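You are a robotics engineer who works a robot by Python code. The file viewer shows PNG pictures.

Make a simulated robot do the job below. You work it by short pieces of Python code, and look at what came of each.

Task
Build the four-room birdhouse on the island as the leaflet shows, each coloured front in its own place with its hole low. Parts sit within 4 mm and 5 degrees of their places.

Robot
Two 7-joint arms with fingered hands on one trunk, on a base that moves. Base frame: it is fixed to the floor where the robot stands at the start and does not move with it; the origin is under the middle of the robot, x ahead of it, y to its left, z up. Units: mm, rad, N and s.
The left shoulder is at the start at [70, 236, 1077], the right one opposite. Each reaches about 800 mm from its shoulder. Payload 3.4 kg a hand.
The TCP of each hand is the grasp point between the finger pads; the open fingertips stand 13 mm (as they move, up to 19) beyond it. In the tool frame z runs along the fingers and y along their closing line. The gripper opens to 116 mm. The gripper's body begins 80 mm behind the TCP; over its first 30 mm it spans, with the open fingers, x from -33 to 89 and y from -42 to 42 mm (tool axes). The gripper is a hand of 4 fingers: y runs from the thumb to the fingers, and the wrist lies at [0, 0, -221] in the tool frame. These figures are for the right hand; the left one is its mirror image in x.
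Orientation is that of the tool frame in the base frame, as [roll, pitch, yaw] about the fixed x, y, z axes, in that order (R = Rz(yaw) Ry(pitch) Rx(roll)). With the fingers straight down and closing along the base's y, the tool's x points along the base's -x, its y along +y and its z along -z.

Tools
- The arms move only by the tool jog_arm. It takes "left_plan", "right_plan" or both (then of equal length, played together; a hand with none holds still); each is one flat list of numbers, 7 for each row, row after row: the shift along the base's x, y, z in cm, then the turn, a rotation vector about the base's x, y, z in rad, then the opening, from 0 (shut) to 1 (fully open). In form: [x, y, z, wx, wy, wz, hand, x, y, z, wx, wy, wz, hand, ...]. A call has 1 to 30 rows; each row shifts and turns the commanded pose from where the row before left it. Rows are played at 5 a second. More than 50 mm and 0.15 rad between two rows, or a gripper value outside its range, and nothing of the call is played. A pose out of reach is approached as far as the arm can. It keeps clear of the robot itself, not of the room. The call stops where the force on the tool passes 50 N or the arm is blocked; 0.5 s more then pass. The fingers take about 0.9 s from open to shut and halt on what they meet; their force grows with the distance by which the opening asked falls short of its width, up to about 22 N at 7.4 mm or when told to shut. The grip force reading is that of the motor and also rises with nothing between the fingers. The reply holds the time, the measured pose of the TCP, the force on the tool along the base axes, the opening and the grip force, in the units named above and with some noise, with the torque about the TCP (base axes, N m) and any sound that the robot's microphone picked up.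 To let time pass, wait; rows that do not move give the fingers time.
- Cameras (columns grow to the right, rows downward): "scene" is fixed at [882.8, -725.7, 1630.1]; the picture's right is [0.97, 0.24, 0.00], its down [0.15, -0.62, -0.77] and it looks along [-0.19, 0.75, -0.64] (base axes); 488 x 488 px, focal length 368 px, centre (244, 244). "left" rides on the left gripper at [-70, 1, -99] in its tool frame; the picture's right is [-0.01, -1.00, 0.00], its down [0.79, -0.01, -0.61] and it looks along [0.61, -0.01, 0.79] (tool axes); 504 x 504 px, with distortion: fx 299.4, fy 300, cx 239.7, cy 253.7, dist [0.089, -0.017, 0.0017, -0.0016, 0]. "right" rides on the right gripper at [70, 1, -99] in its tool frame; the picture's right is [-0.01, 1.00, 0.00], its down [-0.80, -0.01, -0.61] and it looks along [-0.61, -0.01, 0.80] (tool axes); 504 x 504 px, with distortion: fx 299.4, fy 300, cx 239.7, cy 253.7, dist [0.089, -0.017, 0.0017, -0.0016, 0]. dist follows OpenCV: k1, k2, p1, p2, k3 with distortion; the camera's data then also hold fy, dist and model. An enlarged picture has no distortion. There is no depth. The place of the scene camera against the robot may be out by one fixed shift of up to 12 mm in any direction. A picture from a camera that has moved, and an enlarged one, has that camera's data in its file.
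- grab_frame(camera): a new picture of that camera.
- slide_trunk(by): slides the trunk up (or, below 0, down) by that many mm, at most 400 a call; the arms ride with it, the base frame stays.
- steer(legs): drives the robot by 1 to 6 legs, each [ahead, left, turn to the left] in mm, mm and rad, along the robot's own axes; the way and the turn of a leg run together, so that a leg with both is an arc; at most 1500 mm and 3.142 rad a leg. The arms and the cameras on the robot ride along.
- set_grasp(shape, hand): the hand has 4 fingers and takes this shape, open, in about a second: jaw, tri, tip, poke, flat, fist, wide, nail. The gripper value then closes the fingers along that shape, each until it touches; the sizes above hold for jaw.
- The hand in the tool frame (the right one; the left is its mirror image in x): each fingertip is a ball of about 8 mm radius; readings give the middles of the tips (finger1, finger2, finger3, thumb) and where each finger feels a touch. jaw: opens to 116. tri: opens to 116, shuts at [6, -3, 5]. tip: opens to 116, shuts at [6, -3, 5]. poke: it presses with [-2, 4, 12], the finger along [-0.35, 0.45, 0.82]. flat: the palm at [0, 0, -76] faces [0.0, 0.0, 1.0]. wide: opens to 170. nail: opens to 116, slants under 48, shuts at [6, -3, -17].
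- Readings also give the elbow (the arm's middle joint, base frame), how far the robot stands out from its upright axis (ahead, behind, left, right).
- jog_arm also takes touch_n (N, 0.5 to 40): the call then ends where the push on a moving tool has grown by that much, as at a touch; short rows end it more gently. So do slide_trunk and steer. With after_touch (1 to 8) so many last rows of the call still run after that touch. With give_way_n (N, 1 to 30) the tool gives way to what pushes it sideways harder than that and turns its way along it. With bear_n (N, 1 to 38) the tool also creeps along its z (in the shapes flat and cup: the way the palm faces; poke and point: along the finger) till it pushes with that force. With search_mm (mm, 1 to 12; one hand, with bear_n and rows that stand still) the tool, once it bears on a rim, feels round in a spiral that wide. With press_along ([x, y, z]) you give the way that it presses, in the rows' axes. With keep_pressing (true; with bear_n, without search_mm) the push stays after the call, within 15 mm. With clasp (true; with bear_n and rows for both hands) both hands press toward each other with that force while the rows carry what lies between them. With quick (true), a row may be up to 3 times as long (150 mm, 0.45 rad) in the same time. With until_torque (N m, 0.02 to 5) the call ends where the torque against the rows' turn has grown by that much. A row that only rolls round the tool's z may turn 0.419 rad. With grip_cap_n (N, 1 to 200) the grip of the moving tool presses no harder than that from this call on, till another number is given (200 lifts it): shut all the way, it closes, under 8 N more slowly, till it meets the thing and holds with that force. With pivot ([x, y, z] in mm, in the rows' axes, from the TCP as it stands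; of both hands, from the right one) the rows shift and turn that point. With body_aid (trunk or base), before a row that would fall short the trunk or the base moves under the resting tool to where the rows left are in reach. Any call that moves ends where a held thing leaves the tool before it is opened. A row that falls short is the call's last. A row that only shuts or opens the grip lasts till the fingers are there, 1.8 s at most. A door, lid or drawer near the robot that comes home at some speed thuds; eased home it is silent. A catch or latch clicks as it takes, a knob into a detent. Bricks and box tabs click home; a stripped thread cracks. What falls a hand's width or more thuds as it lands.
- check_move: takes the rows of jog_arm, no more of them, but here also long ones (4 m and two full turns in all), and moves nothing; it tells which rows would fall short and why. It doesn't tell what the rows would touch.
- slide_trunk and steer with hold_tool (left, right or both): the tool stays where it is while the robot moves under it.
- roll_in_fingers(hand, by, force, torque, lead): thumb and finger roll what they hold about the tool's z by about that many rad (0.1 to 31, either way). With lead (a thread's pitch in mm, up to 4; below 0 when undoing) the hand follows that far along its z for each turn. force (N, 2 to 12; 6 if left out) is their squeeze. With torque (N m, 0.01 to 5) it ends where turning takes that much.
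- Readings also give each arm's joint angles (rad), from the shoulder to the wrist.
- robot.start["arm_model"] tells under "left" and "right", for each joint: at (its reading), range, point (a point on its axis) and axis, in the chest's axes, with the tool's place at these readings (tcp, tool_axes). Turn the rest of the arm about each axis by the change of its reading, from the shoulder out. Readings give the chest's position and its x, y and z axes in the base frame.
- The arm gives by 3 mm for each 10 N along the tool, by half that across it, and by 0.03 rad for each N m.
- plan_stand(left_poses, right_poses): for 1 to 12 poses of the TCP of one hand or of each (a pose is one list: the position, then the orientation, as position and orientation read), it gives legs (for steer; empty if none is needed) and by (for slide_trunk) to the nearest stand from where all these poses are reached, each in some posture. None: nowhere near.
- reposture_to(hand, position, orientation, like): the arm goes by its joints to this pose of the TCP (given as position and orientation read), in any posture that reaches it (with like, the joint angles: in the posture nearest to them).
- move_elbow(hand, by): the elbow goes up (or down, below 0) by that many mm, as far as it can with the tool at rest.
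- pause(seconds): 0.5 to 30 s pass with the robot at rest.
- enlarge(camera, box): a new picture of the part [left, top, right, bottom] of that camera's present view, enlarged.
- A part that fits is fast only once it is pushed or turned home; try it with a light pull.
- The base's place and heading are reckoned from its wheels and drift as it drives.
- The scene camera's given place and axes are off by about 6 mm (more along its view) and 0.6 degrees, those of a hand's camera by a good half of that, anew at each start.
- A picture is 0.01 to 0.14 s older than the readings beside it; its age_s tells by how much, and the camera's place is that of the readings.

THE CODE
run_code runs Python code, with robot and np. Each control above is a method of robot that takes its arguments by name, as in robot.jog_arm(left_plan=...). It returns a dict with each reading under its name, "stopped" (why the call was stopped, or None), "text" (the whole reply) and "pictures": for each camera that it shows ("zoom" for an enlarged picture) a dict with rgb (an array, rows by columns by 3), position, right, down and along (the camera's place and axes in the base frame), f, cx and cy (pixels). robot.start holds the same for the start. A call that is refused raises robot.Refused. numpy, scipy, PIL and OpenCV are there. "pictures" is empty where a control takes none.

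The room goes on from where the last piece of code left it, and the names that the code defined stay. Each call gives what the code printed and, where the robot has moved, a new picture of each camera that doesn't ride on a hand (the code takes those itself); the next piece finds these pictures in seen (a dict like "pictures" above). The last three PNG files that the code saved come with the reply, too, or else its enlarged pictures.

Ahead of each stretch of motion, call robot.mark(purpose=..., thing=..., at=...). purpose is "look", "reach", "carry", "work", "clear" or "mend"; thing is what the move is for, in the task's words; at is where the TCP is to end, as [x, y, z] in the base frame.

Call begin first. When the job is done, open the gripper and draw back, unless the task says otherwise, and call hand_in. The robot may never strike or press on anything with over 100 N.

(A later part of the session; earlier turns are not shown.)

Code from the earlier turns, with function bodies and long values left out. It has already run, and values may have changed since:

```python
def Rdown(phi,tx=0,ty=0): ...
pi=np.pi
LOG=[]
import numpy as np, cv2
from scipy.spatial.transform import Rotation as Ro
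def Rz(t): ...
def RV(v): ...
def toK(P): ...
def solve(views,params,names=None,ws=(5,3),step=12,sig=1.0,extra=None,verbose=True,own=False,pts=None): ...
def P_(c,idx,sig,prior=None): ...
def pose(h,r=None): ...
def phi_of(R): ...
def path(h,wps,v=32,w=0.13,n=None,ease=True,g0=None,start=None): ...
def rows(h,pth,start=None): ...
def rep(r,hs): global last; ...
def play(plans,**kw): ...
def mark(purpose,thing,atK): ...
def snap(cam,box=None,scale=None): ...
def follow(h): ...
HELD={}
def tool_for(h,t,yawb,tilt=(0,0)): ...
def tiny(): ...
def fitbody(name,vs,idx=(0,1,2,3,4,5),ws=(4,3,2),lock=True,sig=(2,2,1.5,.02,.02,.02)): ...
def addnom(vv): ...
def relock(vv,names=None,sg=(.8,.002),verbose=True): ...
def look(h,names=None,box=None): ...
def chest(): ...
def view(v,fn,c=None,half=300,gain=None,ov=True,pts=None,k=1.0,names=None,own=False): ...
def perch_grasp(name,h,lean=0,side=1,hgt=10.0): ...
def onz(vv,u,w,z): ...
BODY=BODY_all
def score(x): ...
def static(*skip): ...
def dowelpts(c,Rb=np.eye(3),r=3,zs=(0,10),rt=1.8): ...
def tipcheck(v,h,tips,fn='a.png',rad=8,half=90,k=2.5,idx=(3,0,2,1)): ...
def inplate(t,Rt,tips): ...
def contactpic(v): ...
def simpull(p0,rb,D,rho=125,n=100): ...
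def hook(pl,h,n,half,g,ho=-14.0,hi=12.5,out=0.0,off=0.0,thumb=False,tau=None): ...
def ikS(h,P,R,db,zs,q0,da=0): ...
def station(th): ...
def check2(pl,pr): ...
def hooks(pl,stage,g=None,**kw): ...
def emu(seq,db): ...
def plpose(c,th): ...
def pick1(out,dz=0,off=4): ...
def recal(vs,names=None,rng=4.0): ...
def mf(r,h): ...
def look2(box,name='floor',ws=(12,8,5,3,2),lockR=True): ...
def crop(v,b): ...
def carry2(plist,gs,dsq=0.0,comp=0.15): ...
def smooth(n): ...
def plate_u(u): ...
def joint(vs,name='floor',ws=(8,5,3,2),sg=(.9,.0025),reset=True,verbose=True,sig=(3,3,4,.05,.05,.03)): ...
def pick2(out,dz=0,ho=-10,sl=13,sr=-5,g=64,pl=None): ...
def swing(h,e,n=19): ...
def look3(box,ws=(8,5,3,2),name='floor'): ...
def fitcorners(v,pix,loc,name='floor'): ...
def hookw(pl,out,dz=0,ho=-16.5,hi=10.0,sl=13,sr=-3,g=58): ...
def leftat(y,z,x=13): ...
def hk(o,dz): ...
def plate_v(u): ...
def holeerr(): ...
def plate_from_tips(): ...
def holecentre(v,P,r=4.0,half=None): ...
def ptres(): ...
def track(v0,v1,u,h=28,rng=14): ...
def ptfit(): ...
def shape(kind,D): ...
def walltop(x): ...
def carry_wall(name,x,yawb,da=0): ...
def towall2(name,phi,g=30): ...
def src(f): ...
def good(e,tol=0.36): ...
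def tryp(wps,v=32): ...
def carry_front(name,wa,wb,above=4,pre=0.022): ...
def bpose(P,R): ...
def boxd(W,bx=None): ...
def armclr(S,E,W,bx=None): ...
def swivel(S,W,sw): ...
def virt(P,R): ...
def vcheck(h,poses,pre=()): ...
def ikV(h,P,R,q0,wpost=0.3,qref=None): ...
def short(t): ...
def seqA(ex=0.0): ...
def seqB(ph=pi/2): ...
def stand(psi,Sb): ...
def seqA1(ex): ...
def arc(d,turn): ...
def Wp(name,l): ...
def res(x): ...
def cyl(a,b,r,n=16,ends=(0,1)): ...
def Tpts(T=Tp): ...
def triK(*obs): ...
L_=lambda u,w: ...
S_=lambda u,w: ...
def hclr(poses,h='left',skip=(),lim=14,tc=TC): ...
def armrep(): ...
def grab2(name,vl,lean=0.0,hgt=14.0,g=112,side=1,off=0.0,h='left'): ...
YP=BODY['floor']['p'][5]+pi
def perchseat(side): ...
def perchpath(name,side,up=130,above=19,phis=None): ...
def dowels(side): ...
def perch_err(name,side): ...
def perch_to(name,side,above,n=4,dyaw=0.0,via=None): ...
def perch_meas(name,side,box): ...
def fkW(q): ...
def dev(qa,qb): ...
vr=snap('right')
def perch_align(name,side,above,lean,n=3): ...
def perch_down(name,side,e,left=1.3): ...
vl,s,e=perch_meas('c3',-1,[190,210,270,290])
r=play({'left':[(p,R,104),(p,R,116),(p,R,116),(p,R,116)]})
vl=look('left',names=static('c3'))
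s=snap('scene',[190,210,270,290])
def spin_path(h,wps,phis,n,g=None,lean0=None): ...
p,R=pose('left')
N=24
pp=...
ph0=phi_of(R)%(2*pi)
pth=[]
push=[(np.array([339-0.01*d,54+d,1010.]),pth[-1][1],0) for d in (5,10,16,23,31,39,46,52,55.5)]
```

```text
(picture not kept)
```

```python
mark('reach','roof',[339,54,1010])
try:
    r=play({'left':pth});armrep()
    vl=look('left');s=snap('scene',[270,170,380,300]);view(vl,'a.png',k=.6);view(s,'b.png',k=1.2)
except robot.Refused as ex:
    print('refused',ex);tiny()
```

```text
refused row 5 steps farther than a row can; nothing moved
at 596 s; pictures: scene, none.png
```

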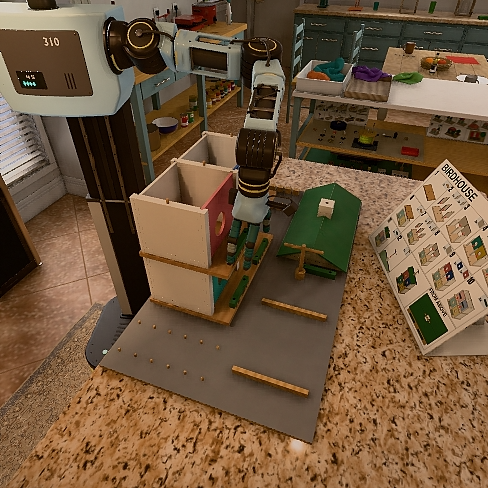

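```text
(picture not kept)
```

```python
p,R=pose('left');N=36
p1=path('left',[(p+[0,0,26],R,None,10),(p+[34,6,30],R)],n=3,ease=False)
p2=path('left',[([305,-215,1150],R,None,40),([335,0,1085],R,None,40),([339,52,1040],R,None,12),([339,54,1012],R)],n=33,ease=False,start=(p1[-1][0],R))
pp=p1+p2;pth=[]
for i,(a,_,_) in enumerate(pp):
    f=np.clip((i-2)/32,0,1);ph=ph0+(-pi/2+0.01-ph0)*f
    lean=RV(Ro.from_matrix(R@Rdown(ph0).T).as_rotvec()*np.clip(1-i/2,0,1))
    pth.append((a,lean@Rdown(ph),float(116*np.clip(1-(i-8)/12,0,1))))
print([a.round().tolist() for a,_,_ in pth[:5]],hclr(pth,lim=25))
print(robot.check_move(left_plan=rows('left',pth[:30]))['text'])
mark('reach','roof',[339,54,1010])
r=play({'left':pth[:30]});armrep()
r=play({'left':pth[30:]});armrep()
vl=look('left');s=snap('scene',[270,170,380,300]);view(vl,'a.png',k=.6);view(s,'b.png',k=1.2)
```

```text
[[223.0, -253.0, 1136.0], [238.0, -250.0, 1144.0], [256.0, -247.0, 1147.0], [266.0, -241.0, 1147.0], [275.0, -235.0, 1148.0]] {'red': 18.4, 'c3': 13.5, 'roof': 10.6}
every row is in reach
left fingertips at the last pose, as now bent (base frame): [[817.0, 102.0, 1065.0], [840.0, 72.0, 1064.0], [945.0, 148.0, 1064.0], [925.0, 179.0, 1064.0]]
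t 603.1 stopped: None
 left K=[ 337.2   19.4 1066.2] phi=-0.8226 tilt=[-2.3  6.9] F=[-1.   0.1  0.3] T=[0.02 0.02 0.01] w=0.0 g=22.4 q=[ 0.81  1.91 -1.64  1.34  2.1  -0.89 -1.9 ]
   ["left joints allow a turn about the tool's z of: [1.047, -5.236]"]
  S [-129.   -8. 1427.] E [ 112.  119. 1467.] W [ 339.   20. 1287.] clear [146. 101.]
t 604.7 stopped: None
 left K=[ 339.1   54.7 1013.5] phi=-1.5616 tilt=[ 0.  -0.6] F=[0.4 0.1 0.1] T=[-0.01 -0.01  0.02] w=0.0 g=21.8 q=[ 0.94  1.81 -1.94  1.2   2.23 -0.77 -2.79]
   ["left joints allow a turn about the tool's z of: [0.175, -5.934]"]
  S [-129.   -8. 1426.] E [ 120.  108. 1437.] W [ 339.   55. 1235.] clear [133.  85.]
  left n 131 med 0.11 in1px 0.95
  visual pose [ 338.39   51.99 1013.05] vs reading [-0.69 -2.71 -0.45] [ 0.8  -0.08 -1.47]
at 605 s; pictures: scene, a.png, b.png
```

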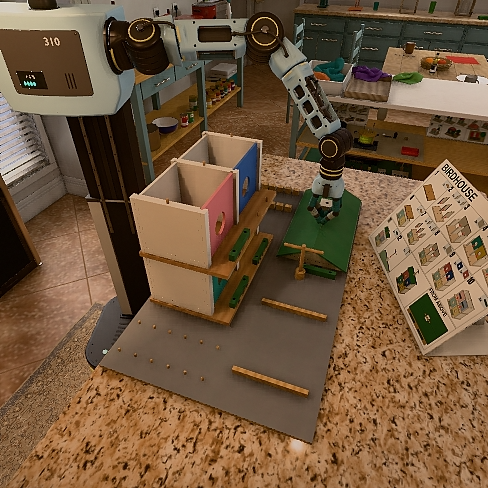

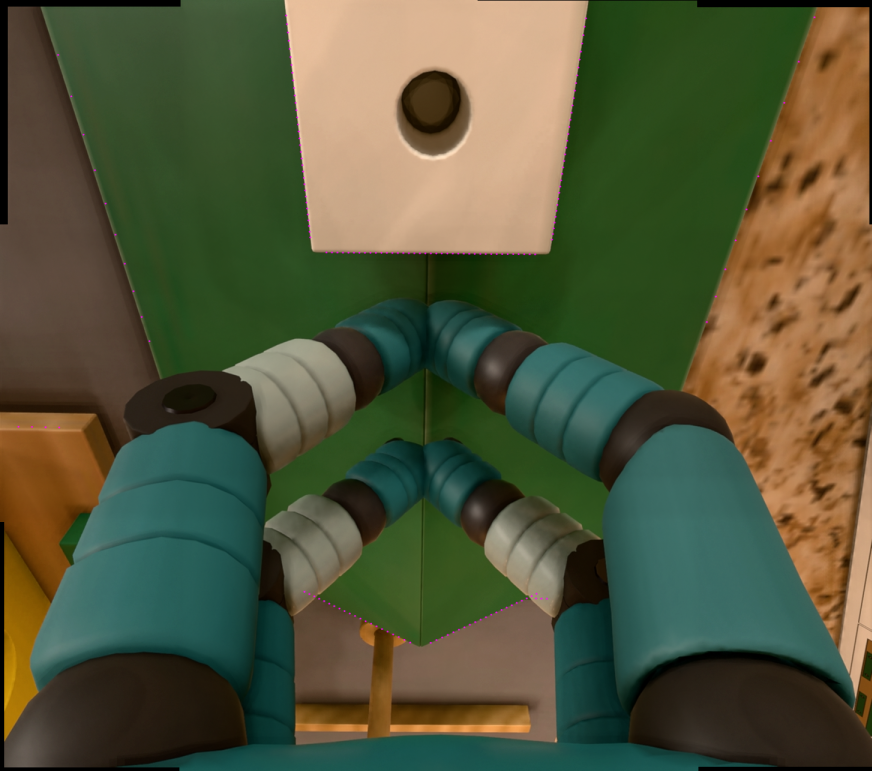

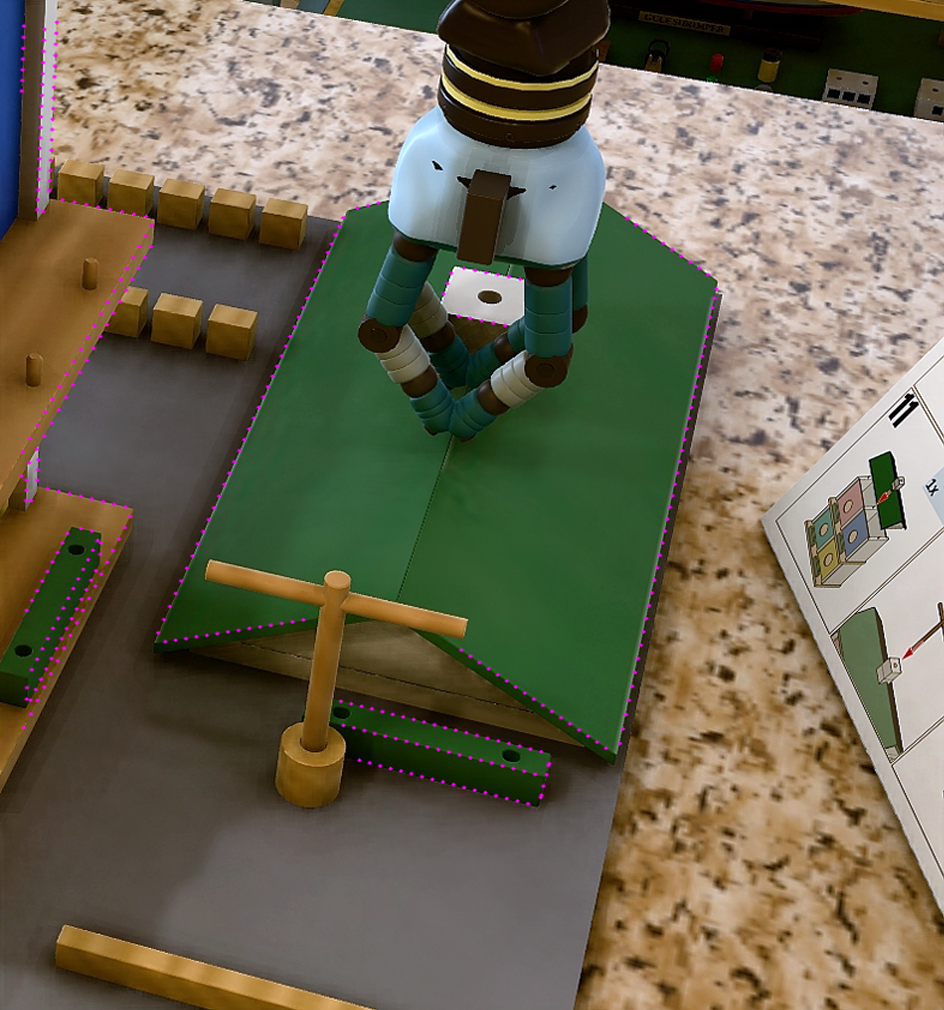

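```python
print('hole',[onz(vl,u/.6,w/.6,1021.2).round(1) for u,w in ((397,113),(471,113),(434,69),(434,158))])
p,R=pose('left');mark('work','roof',p+[0,57,0])
r=play({'left':[(p+[-0.01*d,d,-2.0],R,0) for d in (5,10,15,20,25,30,35,40,45,50,54,57)]},touch_n=12)
BODY['roof']['p'][1]+=pose('left')[0][1]-p[1]-12.5
s=snap('scene',[270,170,380,300]);vl=snap('left');addnom(vl)
view(vl,'a.png',k=.6);view(s,'b.png',k=1.2)
```

```text
hole [array([ 333.1,  112.7, 1021.2]), array([ 343.9,  112.9, 1021.2]), array([ 338.3,  118.1, 1021.2]), array([ 338.7,  106.9, 1021.2])]
t 607.6 stopped: None
 left K=[ 338.1  109.8 1011.3] phi=-1.5606 tilt=[ 0.  -2.6] F=[-0.4 -4.1  0.3] T=[0.05 0.01 0.  ] w=0.0 g=22.0 q=[ 1.01  1.85 -2.12  1.13  2.4  -0.74 -3.  ]
   ["left joints allow a turn about the tool's z of: [0.0, -6.109]", 'left_touch=[[-26.5, 16.2, -11.7], None, None, [-26.2, -16.0, -10.1]]']
at 608 s; pictures: scene, a.png, b.png
```

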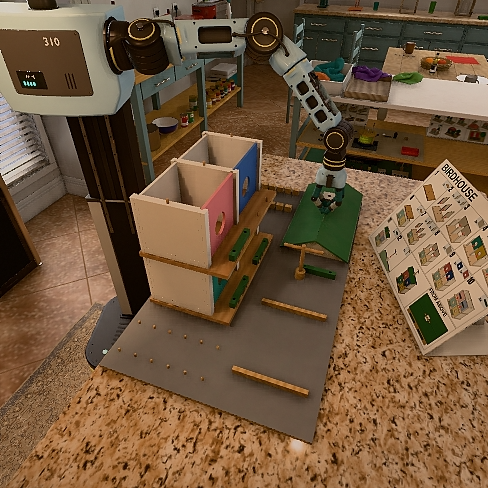

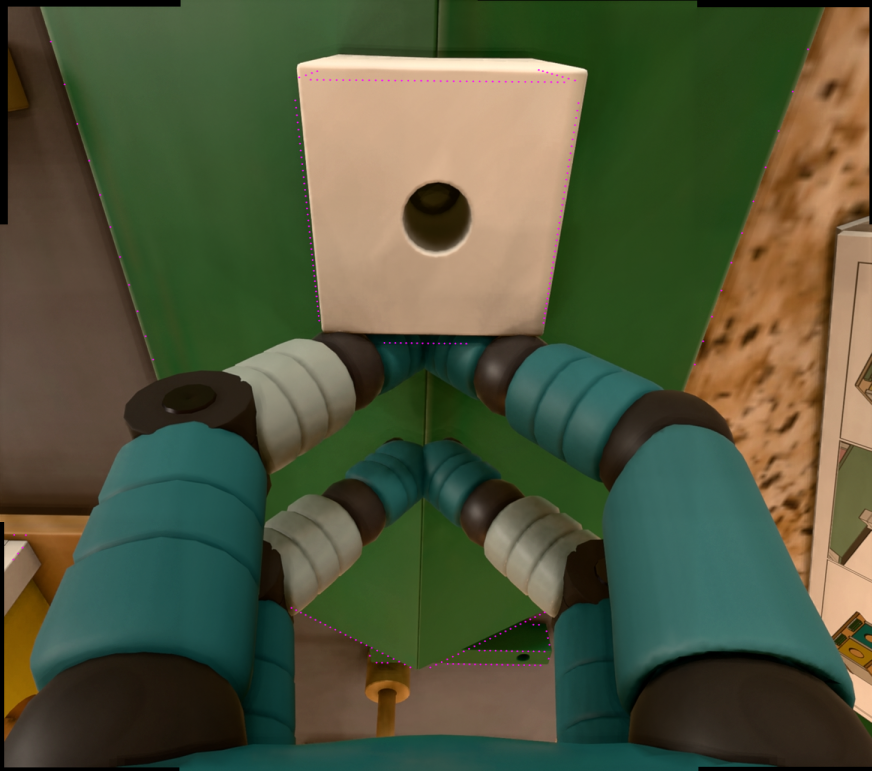

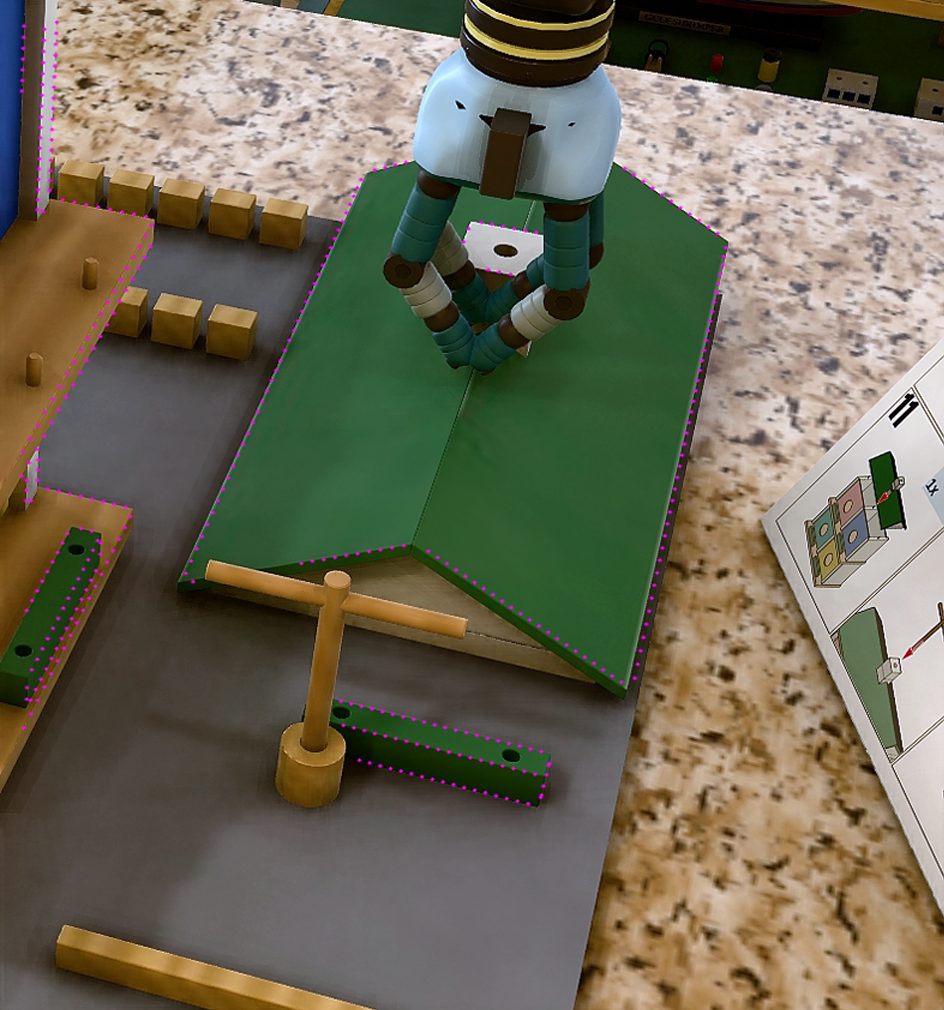

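```python
b=BODY['roof']['p'];b[0]-=0.6
solve([s],P_(b,(0,1,5),[2,2,.02]),names=['roof'],ws=(6,4,3),step=7);print(b)
Pg,Rg=perch_grasp('c4','left',-0.03,side=-1,hgt=14);Pg=Pg+[0,1.0,0];print(Pg,Rg[:,2],phi_of(Rg))
p,R=pose('left')
pth=path('left',[(p+[0,-14,6],R,0,8),([350,10,1035],R,60,30),(Pg+[0,1,85],Rg,112,16),(Pg+[0,0,50],Rg,112)],v=26)
print(len(pth),hclr(pth[1:],skip=['c4'],lim=25),hclr([(Pg+[0,0,z],Rg,g) for z in range(0,55,5) for g in (112,100)],skip=['c4'],lim=25))
print(robot.check_move(left_plan=rows('left',pth+[(Pg,Rg,112)]))['text'])
view(s,'b.png',k=1.0)
```

```text
scene n 156 med 0.17 in1px 0.97
[np.float64(337.9636682026769), np.float64(154.22240753152744), np.float64(989.0019420803767), 0, 0, np.float64(1.572922205184153)]
[363.45 -75.83 944.42] [-0.   -0.03 -1.  ] -1.5743321736326727
11 {'rod': (23.1, (19, 60, -50)), 'bar': (16.8, (19, 65, -31)), 'roof': 18.9} {'rod': (12.9, (33, 42, -76)), 'bar': (5.2, (52, 8, -90)), 'stand': (14.8, (19, 58, 5)), 'tray': 4.9, 'roof': 12.6}
every row is in reach
left fingertips at the last pose, as now bent (base frame): [[894.0, 49.0, 941.0], [889.0, 11.0, 942.0], [898.0, 10.0, 942.0], [904.0, 46.0, 942.0]]
at 608 s; pictures: scene, b.png
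```

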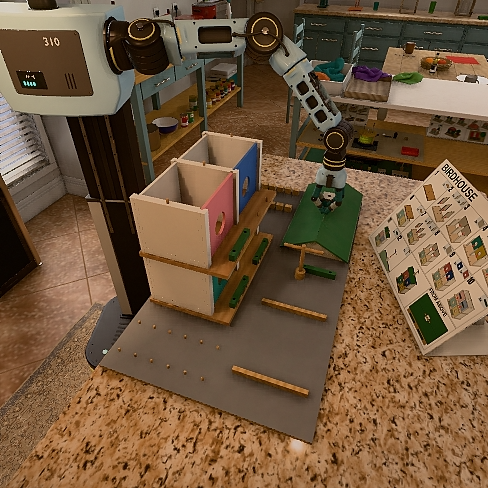

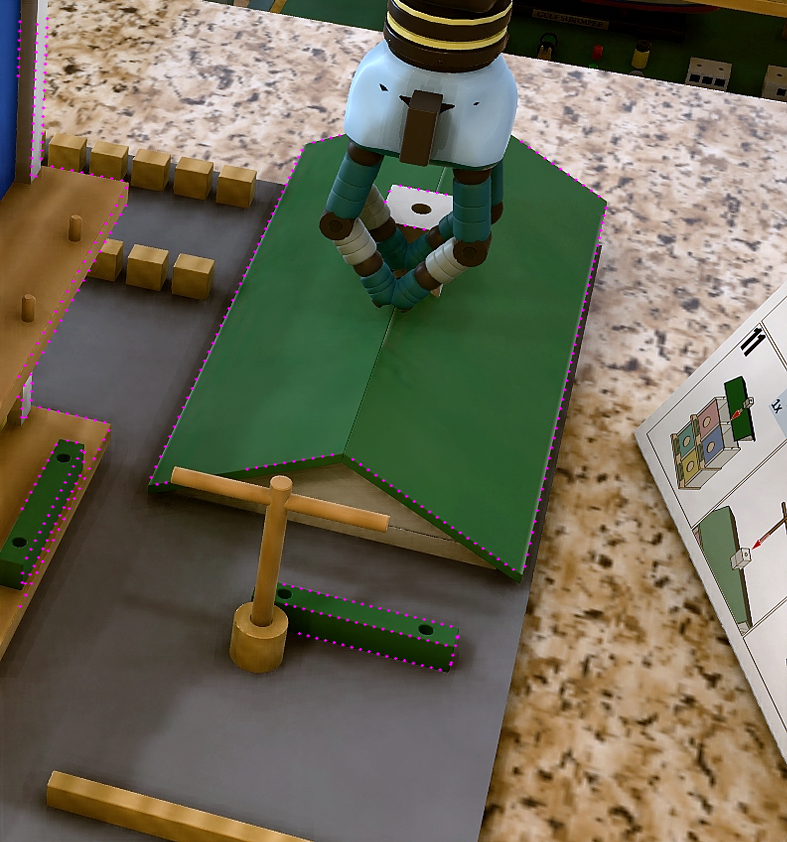

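```python
mark('reach','perch',Pg)
r=play({'left':pth});armrep()
vl=look('left');s=snap('scene',[250,150,400,300])
fitbody('c4',[vl,s],lock=False,idx=(0,1,5))
view(vl,'a.png',k=.7);view(s,'b.png',k=1)
```

```text
t 610.4 stopped: None
 left K=[362.5 -74.5 993.9] phi=-1.5716 tilt=[-30.   -3.6] F=[1.2 0.3 0.2] T=[0.02 0.02 0.  ] w=112.2 g=0.0 q=[ 0.88  1.52 -1.71  0.98  2.11 -0.87 -2.61]
   ["left joints allow a turn about the tool's z of: [0.349, -5.585]"]
  S [-129.   -9. 1427.] E [ 141.   41. 1395.] W [ 362.  -68. 1215.] clear [91. 50.]
  left n 122 med 0.52 in1px 0.92
  visual pose [362.51 -75.11 994.48] vs reading [-0.03 -0.57  0.57] [-3.67  1.76 -3.15]
  left n 142 med 0.52 in1px 0.92
  scene n 77 med 0.16 in1px 1.0
c4 [363.45 -95.98 943.49   0.     0.    -3.9 ] +- [0.11 0.04 1.61]
at 610 s; pictures: scene, a.png, b.png
```

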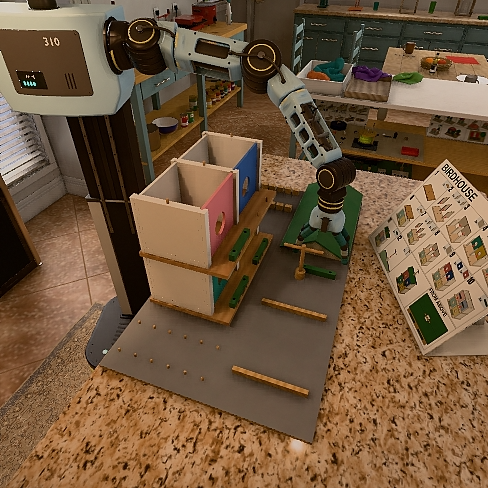

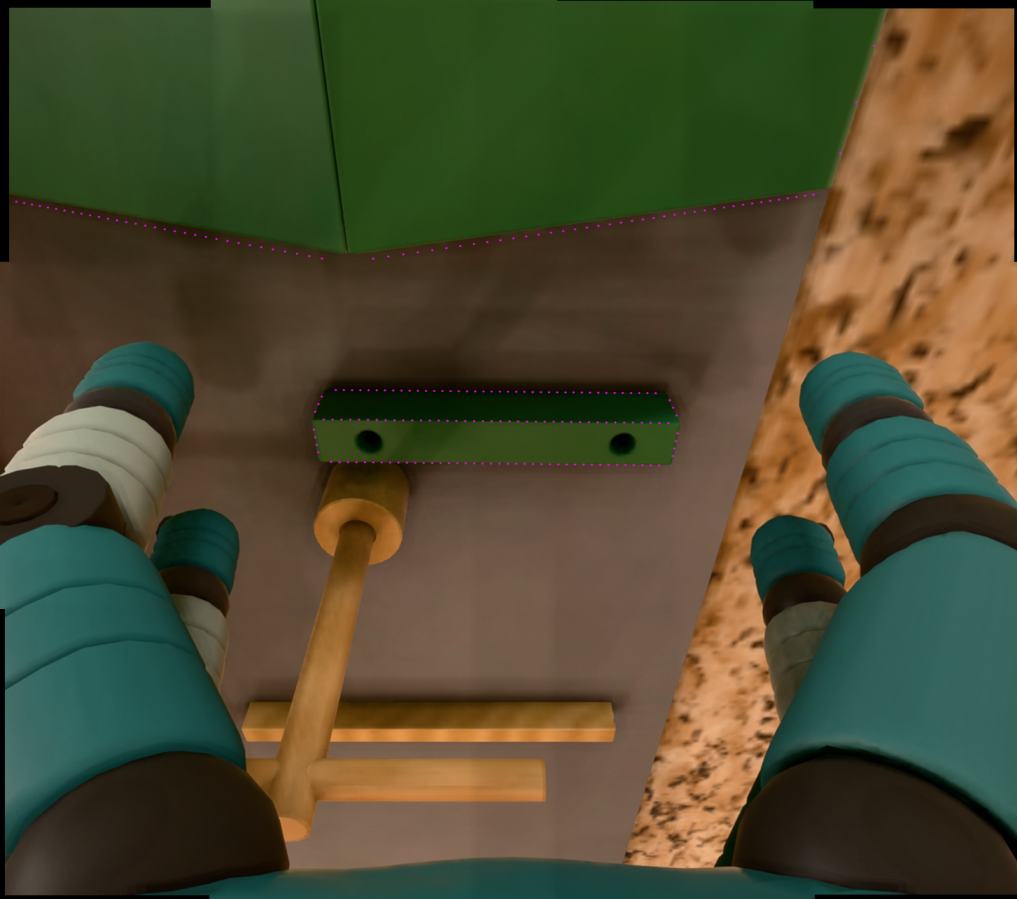

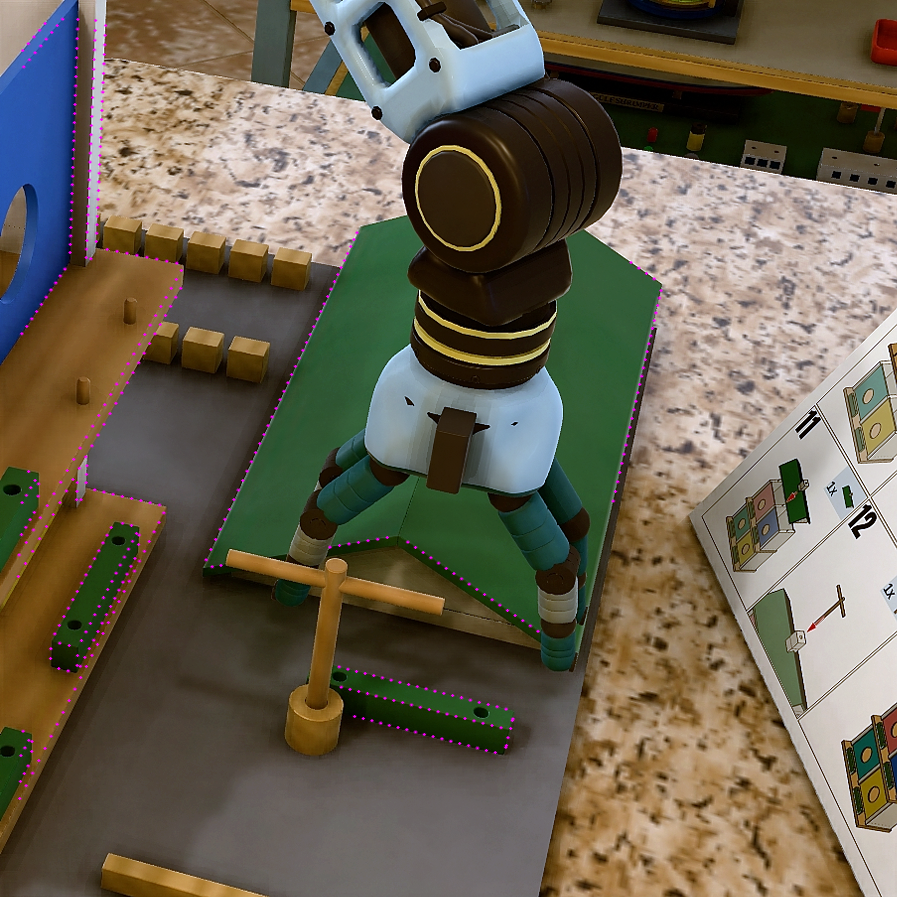

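```python
Rc,tc=chest();S=Rc@[68.3,235.3,0.4]+tc;E=toK(last['left_elbow']);p,R=pose('left');W=p-221*R[:,2]
sws=np.linspace(-1,1.6,131);sw=sws[np.argmin([np.linalg.norm(swivel(S,W,x)-E) for x in sws])];print(sw,swivel(S,W,sw).round(),E.round())
W2=Pg-221*Rg[:,2]
for x in (sw-0.3,sw,sw+0.15,sw+0.3): print(round(x,2),swivel(S,W2,x).round(),np.round(armclr(S,swivel(S,W2,x),W2)))
s=snap('scene',[200,20,380,200])
t=np.linspace(0,1,6)[:,None]
view(s,'a.png',k=1,pts=np.vstack([cyl(E+(W-E)*0.33,E+(W-E)*0.34,55,24,ends=(0,)),E+(W-E)*t]))
```

```text
0.8400000000000001 [ 140.   40. 1394.] [ 141.   41. 1395.]
0.54 [ 138.   -3. 1359.] [53. 18.]
0.84 [ 133.   15. 1347.] [43. 10.]
0.99 [ 130.   22. 1339.] [37.  4.]
1.14 [ 126.   28. 1331.] [30. -3.]
at 610 s; pictures: a.png
```

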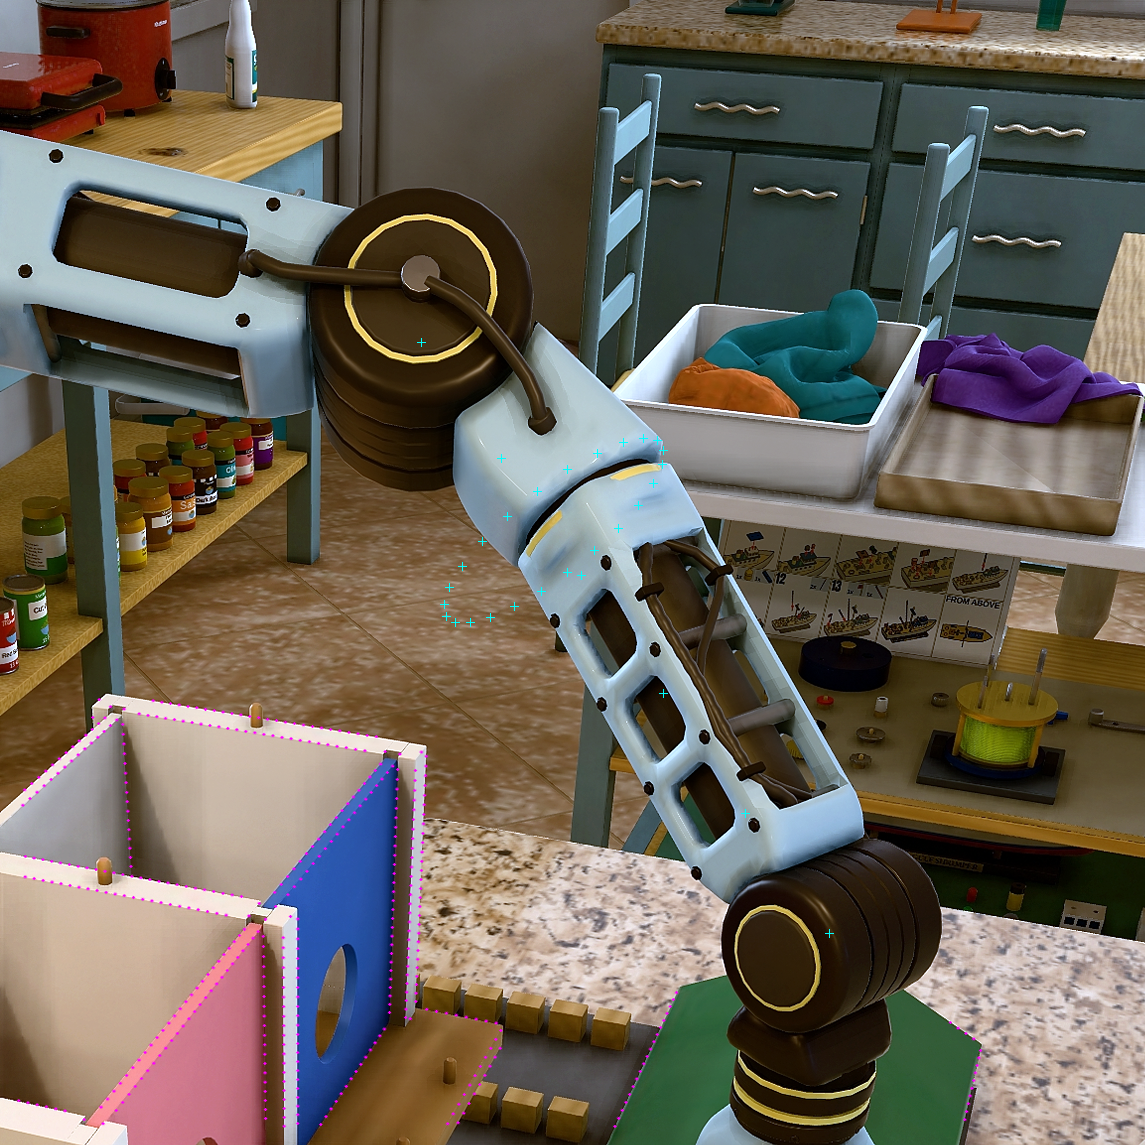

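```python
print(grab2('c4',vl,lean=-0.03,off=0.7,side=-1))
armrep();s=snap('scene',[200,20,380,200]);view(s,'b.png',k=.7)
```

```text
t 613.3 stopped: None
 left K=[363.8 -73.7 943.3] phi=-1.5736 tilt=[-23.    2.7] F=[-0.   0.1  0.2] T=[-0.02 -0.    0.  ] w=112.2 g=0.0 q=[ 0.74  1.32 -1.7   0.72  2.3  -0.84 -2.75]
   ["left joints allow a turn about the tool's z of: [0.175, -5.934]"]
  left n 53 med 0.25 in1px 0.98
  visual pose [363.06 -76.78 943.33] vs reading [-0.78 -3.11  0.03] [-1.21  1.37 -0.06]
  left n 150 med 0.89 in1px 0.61
c4 [363.43 -97.14 943.49   0.     0.     1.08] +- [0.08 0.04 1.63]
  perch centre in tool [20.35 -0.42  0.33]
t 615.7 stopped: None
 left K=[363.9 -73.9 942.9] phi=-1.5736 tilt=[-23.    2.7] F=[-0.5 -0.4 -0.4] T=[ 0.04 -0.02 -0.01] w=94.3 g=0.0 q=[ 0.74  1.32 -1.7   0.72  2.3  -0.84 -2.75]
   ["left joints allow a turn about the tool's z of: [0.175, -5.934]", 'left_mean force=[-0.03, -0.01, 0.03]', 'left_touch=[None, [19.1, 50.4, 0.2], [18.6, -50.1, -0.2], None]']
  tips [[-19.3, 55.7, 4.0], [18.3, 57.2, 3.9], [18.9, -55.8, 3.6], [-17.9, -55.0, 5.1]]
True
  S [-129.   -9. 1427.] E [ 133.    8. 1352.] W [ 364.  -69. 1164.] clear [46. 12.]
at 616 s; pictures: scene, a.png, b.png
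```

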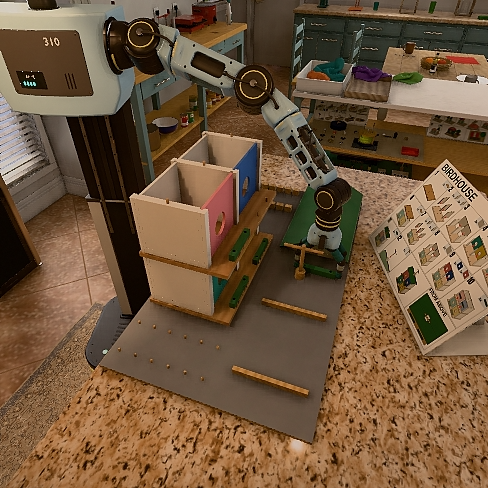

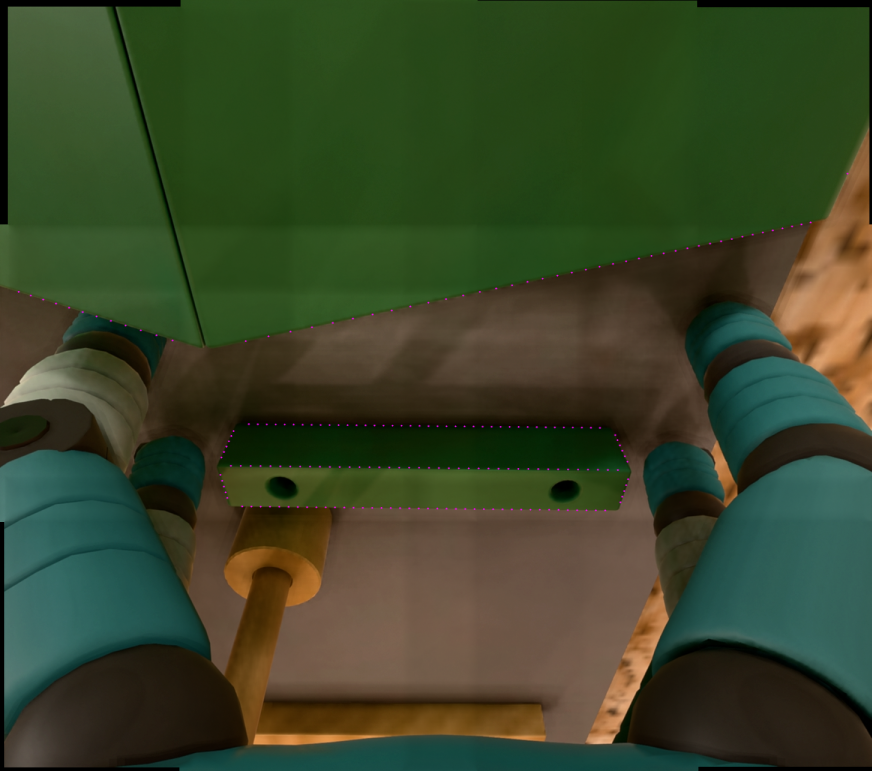

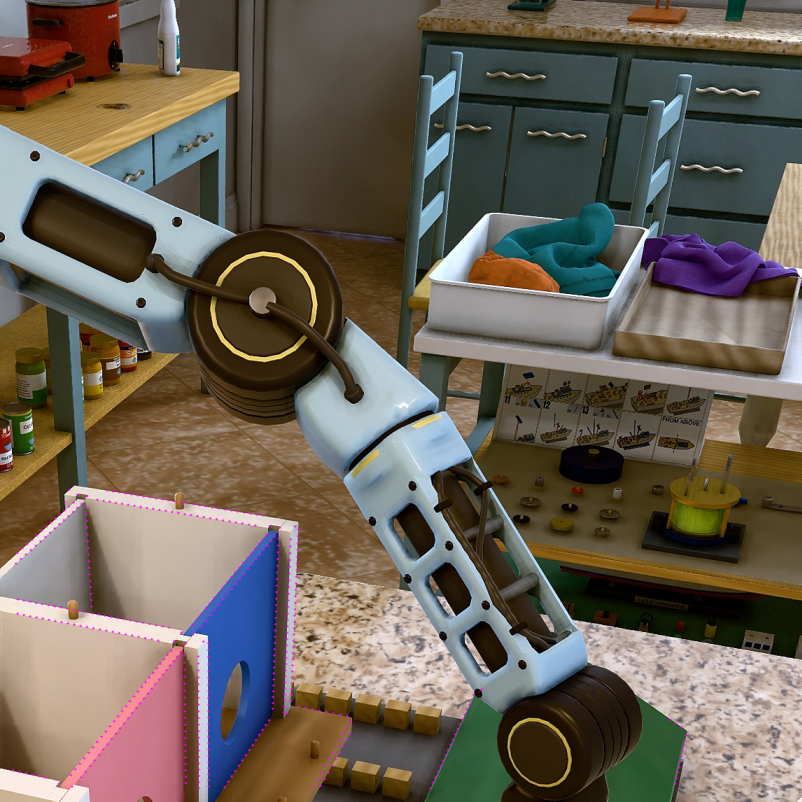

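```python
p,R=pose('left');P,Rt=tool_for('left',perchseat(1)+[0,0,19],YP);print(P,Rt[:,2],phi_of(Rt))
p1=path('left',[(p+[0,0,40],R,None,10),(p+[-2,3,122],R)],n=7,ease=False);p1=[(p+[0,0,6],R,None)]+p1
p2=path('left',[([340,-78,1135],R,None,30),([300,-88,1152],R,None,20),(P+[20,0,12],R)],n=32,ease=False,start=(p1[-1][0],R))
Rl=Rdown(phi_of(R)).T@R;tot=(phi_of(Rt)-phi_of(R))%(2*pi);print(tot)
pth=[(a,R,94) for a,_,_ in p1]+[(a,Rz(tot*(i+1)/32)@R,94) for i,(a,_,_) in enumerate(p2)]
print(hclr([(a,b,100) for a,b,_ in pth[1:]],skip=['c4'],lim=30))
print(robot.check_move(left_plan=rows('left',pth[:8]+pth[9::2]+[(P,Rt,94)]))['text'])
mark('carry','perch',P-[0,0,19])
r=play({'left':pth[:20]});follow('left');assert r.get('left_touch')
r=play({'left':pth[20:]});follow('left');armrep()
vl=look('left');s=snap('scene',[200,150,310,260])
view(vl,'a.png',k=.7,pts=np.vstack([dowelpts(d)[:12:2] for d in dowels(1)]));view(s,'b.png',k=1,pts=np.vstack([dowelpts(d)[::4] for d in dowels(1)]))
```

```text
[ 179.49  -92.1  1134.24] [ 0.02 -0.   -1.  ] 0.00032543911601005113
1.573944669728194
{'rod': (15.3, (33, 42, -76)), 'bar': (17.5, (33, -4, -76)), 'stand': (17.9, (19, 58, 5)), 'tray': 20.8, 'w2': 7.1, 'w3': 5.8, 'red': 21.2, 'blue': 0.0, 'roof': 12.0}
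every row is in reach
left fingertips at the last pose, as now bent (base frame): [[687.0, -21.0, 1132.0], [724.0, -27.0, 1133.0], [738.0, 87.0, 1133.0], [701.0, 89.0, 1131.0]]
t 620.3 stopped: None
 left K=[ 329.9  -83.  1138.1] phi=-0.9866 tilt=[-19.7 -17.3] F=[ 0.2 -0.5  0. ] T=[-0.02  0.03 -0.01] w=95.1 g=0.1 q=[ 1.02  1.9  -1.42  1.49  1.78 -1.19 -1.72]
   ["left joints allow a turn about the tool's z of: [1.222, -4.712]", 'left_touch=[None, [19.3, 50.2, 0.8], [18.8, -49.9, 1.1], None]']
t 624.8 stopped: None
 left K=[ 200.3  -91.7 1145.9] phi=-0.0006 tilt=[ -2.6 -19. ] F=[-0.7 -0.8 -0.1] T=[-0.02  0.02  0.04] w=96.1 g=0.1 q=[ 1.    2.14 -1.43  2.09  1.65 -1.12 -0.33]
   ["left joints allow a turn about the tool's z of: [2.618, -3.316]", 'left_touch=[None, [18.8, 49.6, 0.3], [19.3, -50.3, 1.5], None]']
  S [-129.   -9. 1426.] E [  77.  158. 1494.] W [ 196.  -91. 1367.] clear [157.  76.]
  left n 50 med 0.27 in1px 0.96
  visual pose [ 200.86  -92.11 1144.96] vs reading [ 0.54 -0.44 -0.94] [-2.16  1.63  1.42]
at 625 s; pictures: scene, a.png, b.png
```

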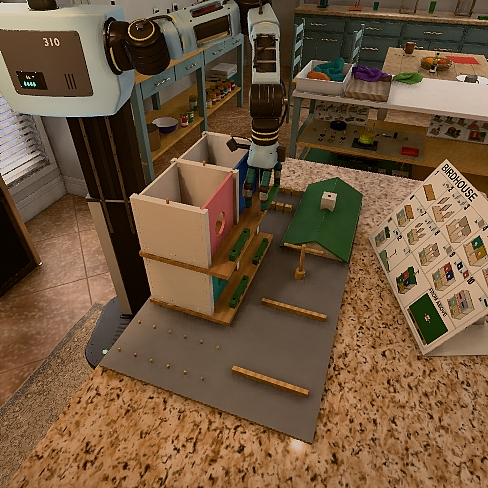

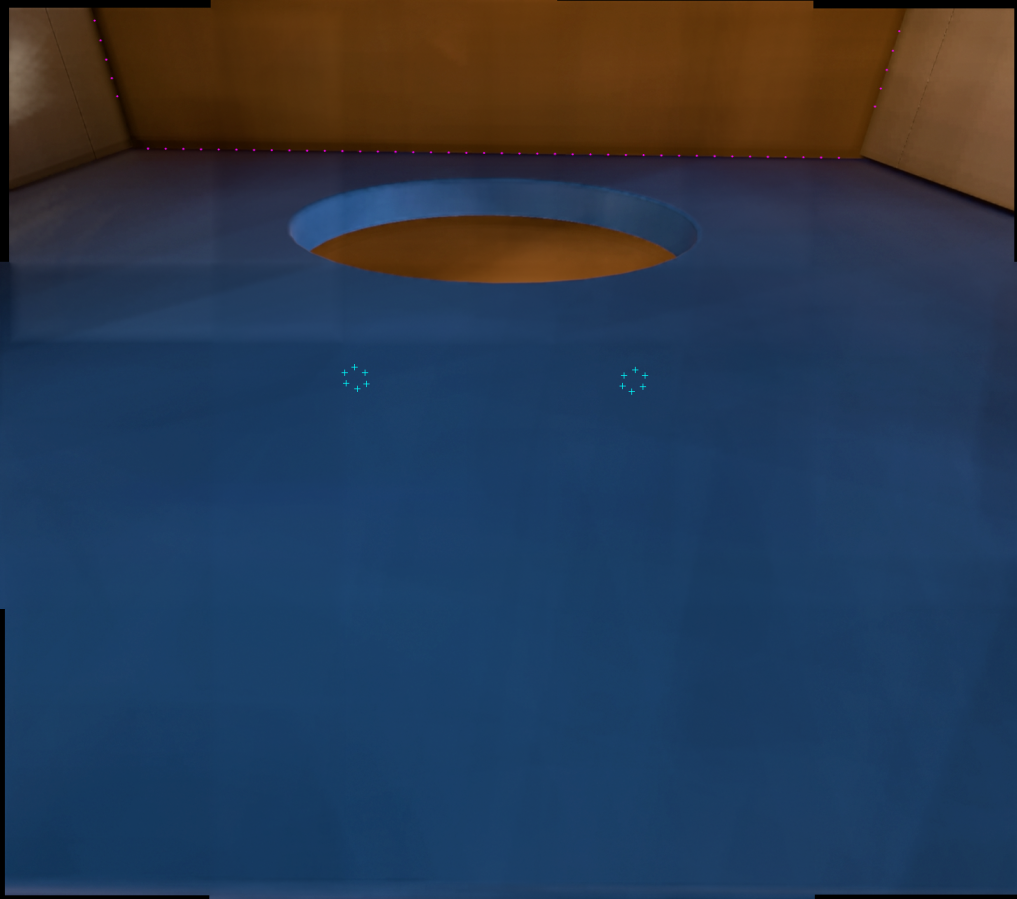

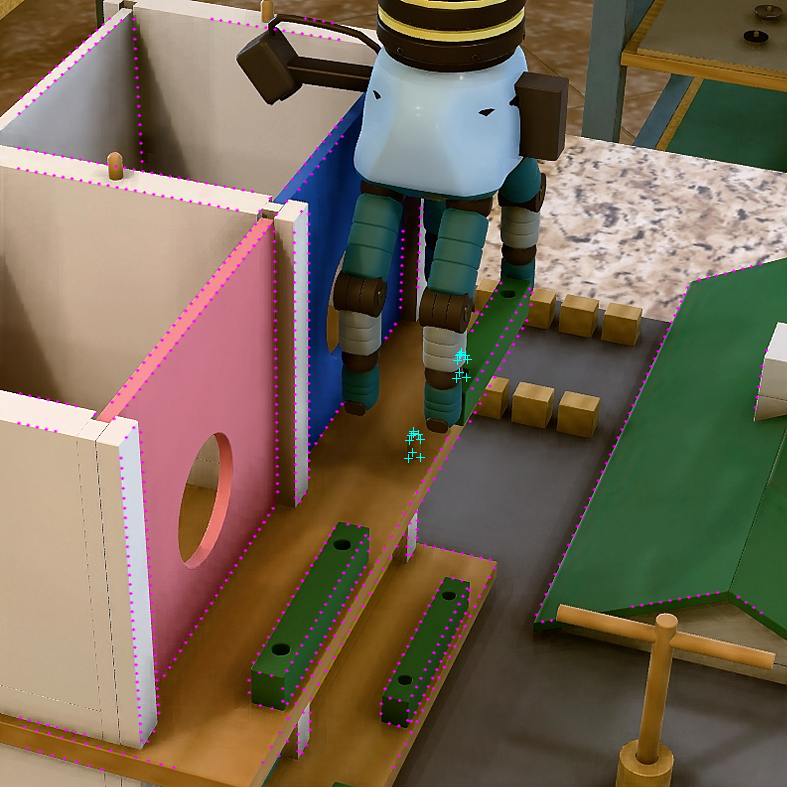

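```python
print(LOG[-1][:900])
s=snap('scene',[115,110,300,295]);vr=snap('right');addnom(vr);relock(vr,names=['base','floor','w4','w5','w6','w1'],verbose=False)
for n in ('w1','w2','w3','blue','red'):
    b=list(BODY[n]['p']);old=np.array(b);solve([s],P_(BODY[n]['p'],(0,2),[1,1]),names=[n],ws=(4,3,2),step=7,verbose=False);print(n,(np.array(BODY[n]['p'])-old)[:3]);BODY[n]['p'][:]=b
view(s,'a.png',k=1)
```

```text
Traceback (most recent call last):
  File "code265", line 1, in <module>
    print(LOG[-1][:900])
          ~~~~~~~^^^^^^
KeyError: slice(None, 900, None)
at 625 s; pictures: none, as the robot has not moved
```

```python
print(last['text'][:700])
s=snap('scene',[115,110,300,295])
for n in ('w1','w2','w3','blue','red'):
    b=list(BODY[n]['p']);old=np.array(b);solve([s],P_(BODY[n]['p'],(0,2),[1,1]),names=[n],ws=(4,3,2),step=7,verbose=False);print(n,(np.array(BODY[n]['p'])-old)[:3]);BODY[n]['p'][:]=b
view(s,'a.png',k=1)
```

```text
clock: 624.8
left_position: [733.1, 31.1, 1147.9]
left_orientation: [3.139, -0.019, -0.12]
left_force: [-0.8, -0.7, -0.1]
left_wrist_torque: [-0.02, 0.02, 0.04]
left_gripper_width: 96.1
left_grip_force: 0.1
left_shape: jaw
left_fingertips: [[-19.3, 55.7, 4.0], [20.0, 54.7, 5.1], [18.7, -56.2, 5.2], [-17.9, -55.0, 5.1]]
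left_touch: [-, [18.8, 49.6, 0.3], [19.3, -50.3, 1.5], -]
left_joint angles: [1.005, 2.136, -1.426, 2.094, 1.646, -1.121, -0.333]
left_elbow: [640.3, 293.2, 1495.9]
right_position: [-77.6, -232.0, 1402.7]
right_orientation: [3.139, 0.009, -2.971]
right_force: [-0.2, -1.0, 1.2]
right_wrist_torque: [0.01, -0.01, 0.0]
right_gripper_width: 114.8
right_grip_force: 0.1
right_shape: 
w1 [-0.67  0.   -0.29]
w2 [-0.23  0.   -0.25]
w3 [-0.1   0.   -0.07]
blue [-0.07  0.    0.3 ]
red [0.06 0.   0.56]
at 625 s; pictures: a.png
```

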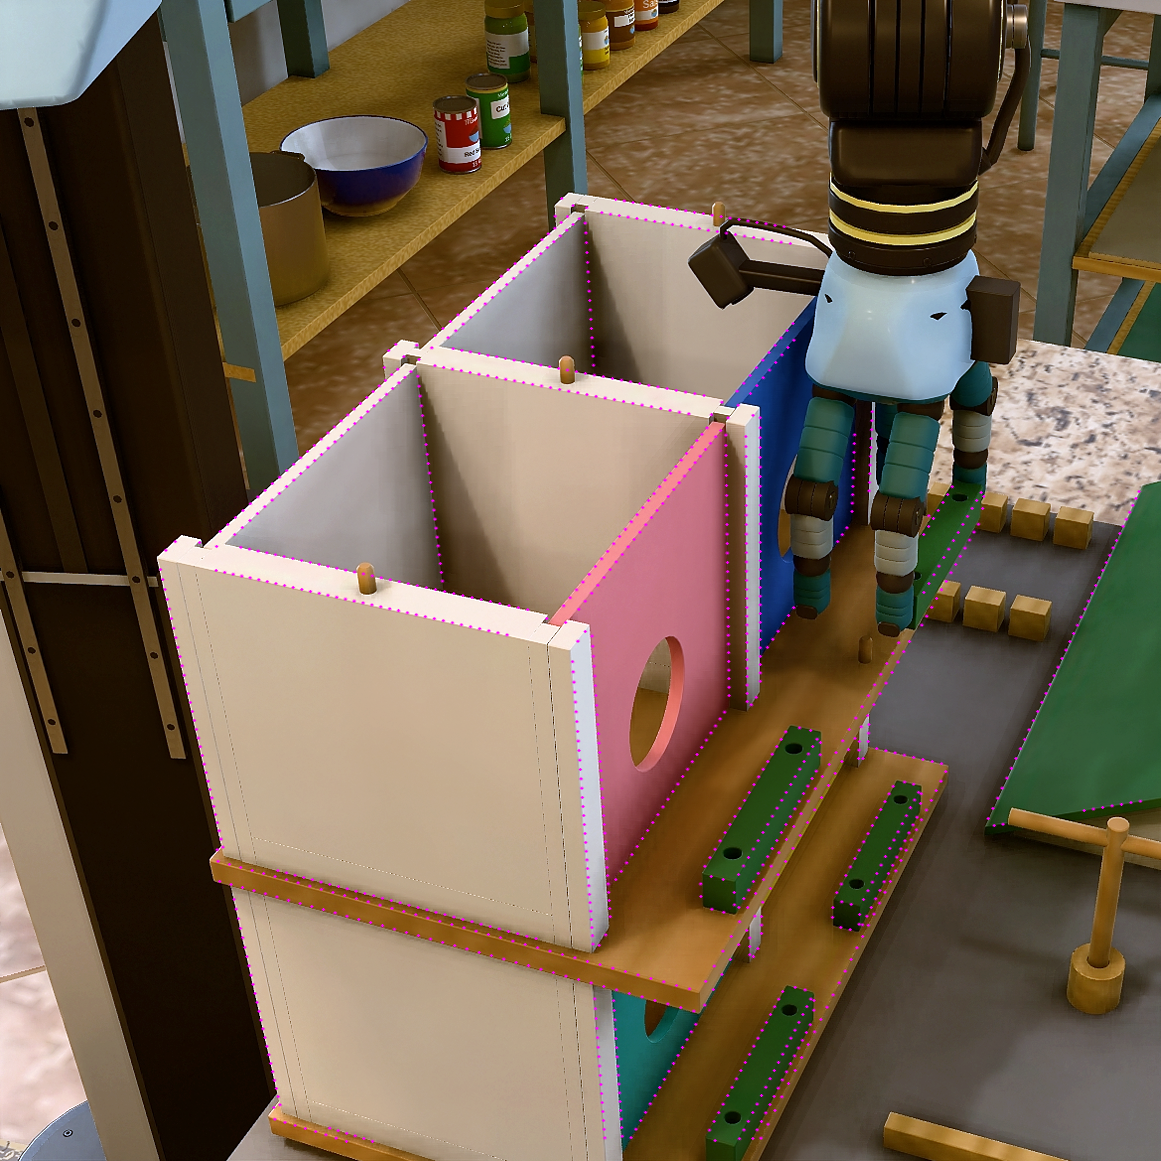

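```python
p,R=pose('left');P,Rt=tool_for('left',perchseat(1)+[0,0,19],YP+pi);print(P,Rt[:,2],phi_of(Rt))
tot=(phi_of(Rt)-phi_of(R))%(2*pi)
p1=[p+[0,0,8],p+[4,0,19],p+[20,0,24],p+[42,0,24]]
p2=path('left',[([276,-92,1166],R,None,12),([276,-92,1152],R,None,8),(P+[22,0,14],R)],n=22,ease=False,start=(p1[-1],R))
pth=[(a,R,94) for a in p1]+[(a,Rz(tot*(i+1)/22)@R,94) for i,(a,_,_) in enumerate(p2)]
cl=hclr([(a,b,100) for a,b,_ in pth[2:]],skip=['c4'],lim=30);print(cl,tot)
t=robot.check_move(left_plan=rows('left',pth+[(P,Rt,94)]))['text'];print(t)
assert t.startswith('every') and min(v if np.isscalar(v) else v[0] for v in cl.values())>10
mark('mend','perch',P-[0,0,19])
r=play({'left':pth});follow('left');armrep()
vl=look('left');s=snap('scene',[200,150,310,260])
view(vl,'a.png',k=.7,pts=np.vstack([dowelpts(d)[:12:2] for d in dowels(1)]));view(s,'b.png',k=1,pts=np.vstack([dowelpts(d)[::4] for d in dowels(1)]))
```

```text
[ 220.2   -92.09 1134.24] [-0.02  0.   -1.  ] -3.1412672144737837
{'w2': 26.4, 'w3': 25.6, 'blue': 20.1} 3.1425373233179865
every row is in reach
left fingertips at the last pose, as now bent (base frame): [[778.0, 83.0, 1132.0], [740.0, 86.0, 1132.0], [727.0, -24.0, 1131.0], [763.0, -27.0, 1130.0]]
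t 630.5 stopped: None
 left K=[ 241.4  -91.4 1148.9] phi=-3.1378 tilt=[ 6.5 25. ] F=[-0.1 -1.  -0.9] T=[ 0.   -0.04  0.  ] w=94.7 g=0.0 q=[ 0.83  2.06 -1.3   1.87  1.81 -1.12  2.64]
   ["left joints allow a turn about the tool's z of: [5.585, -0.349]", 'left_touch=[None, [19.2, 49.9, 1.3], [18.9, -49.8, 0.5], None]']
  S [-130.   -9. 1424.] E [  91.  135. 1501.] W [ 247.  -93. 1370.] clear [155.  99.]
  left n 452 med 0.45 in1px 0.78
  visual pose [ 241.17  -91.25 1147.7 ] vs reading [-0.21  0.13 -1.21] [-0.66  2.84 -0.02]
at 631 s; pictures: scene, a.png, b.png
```

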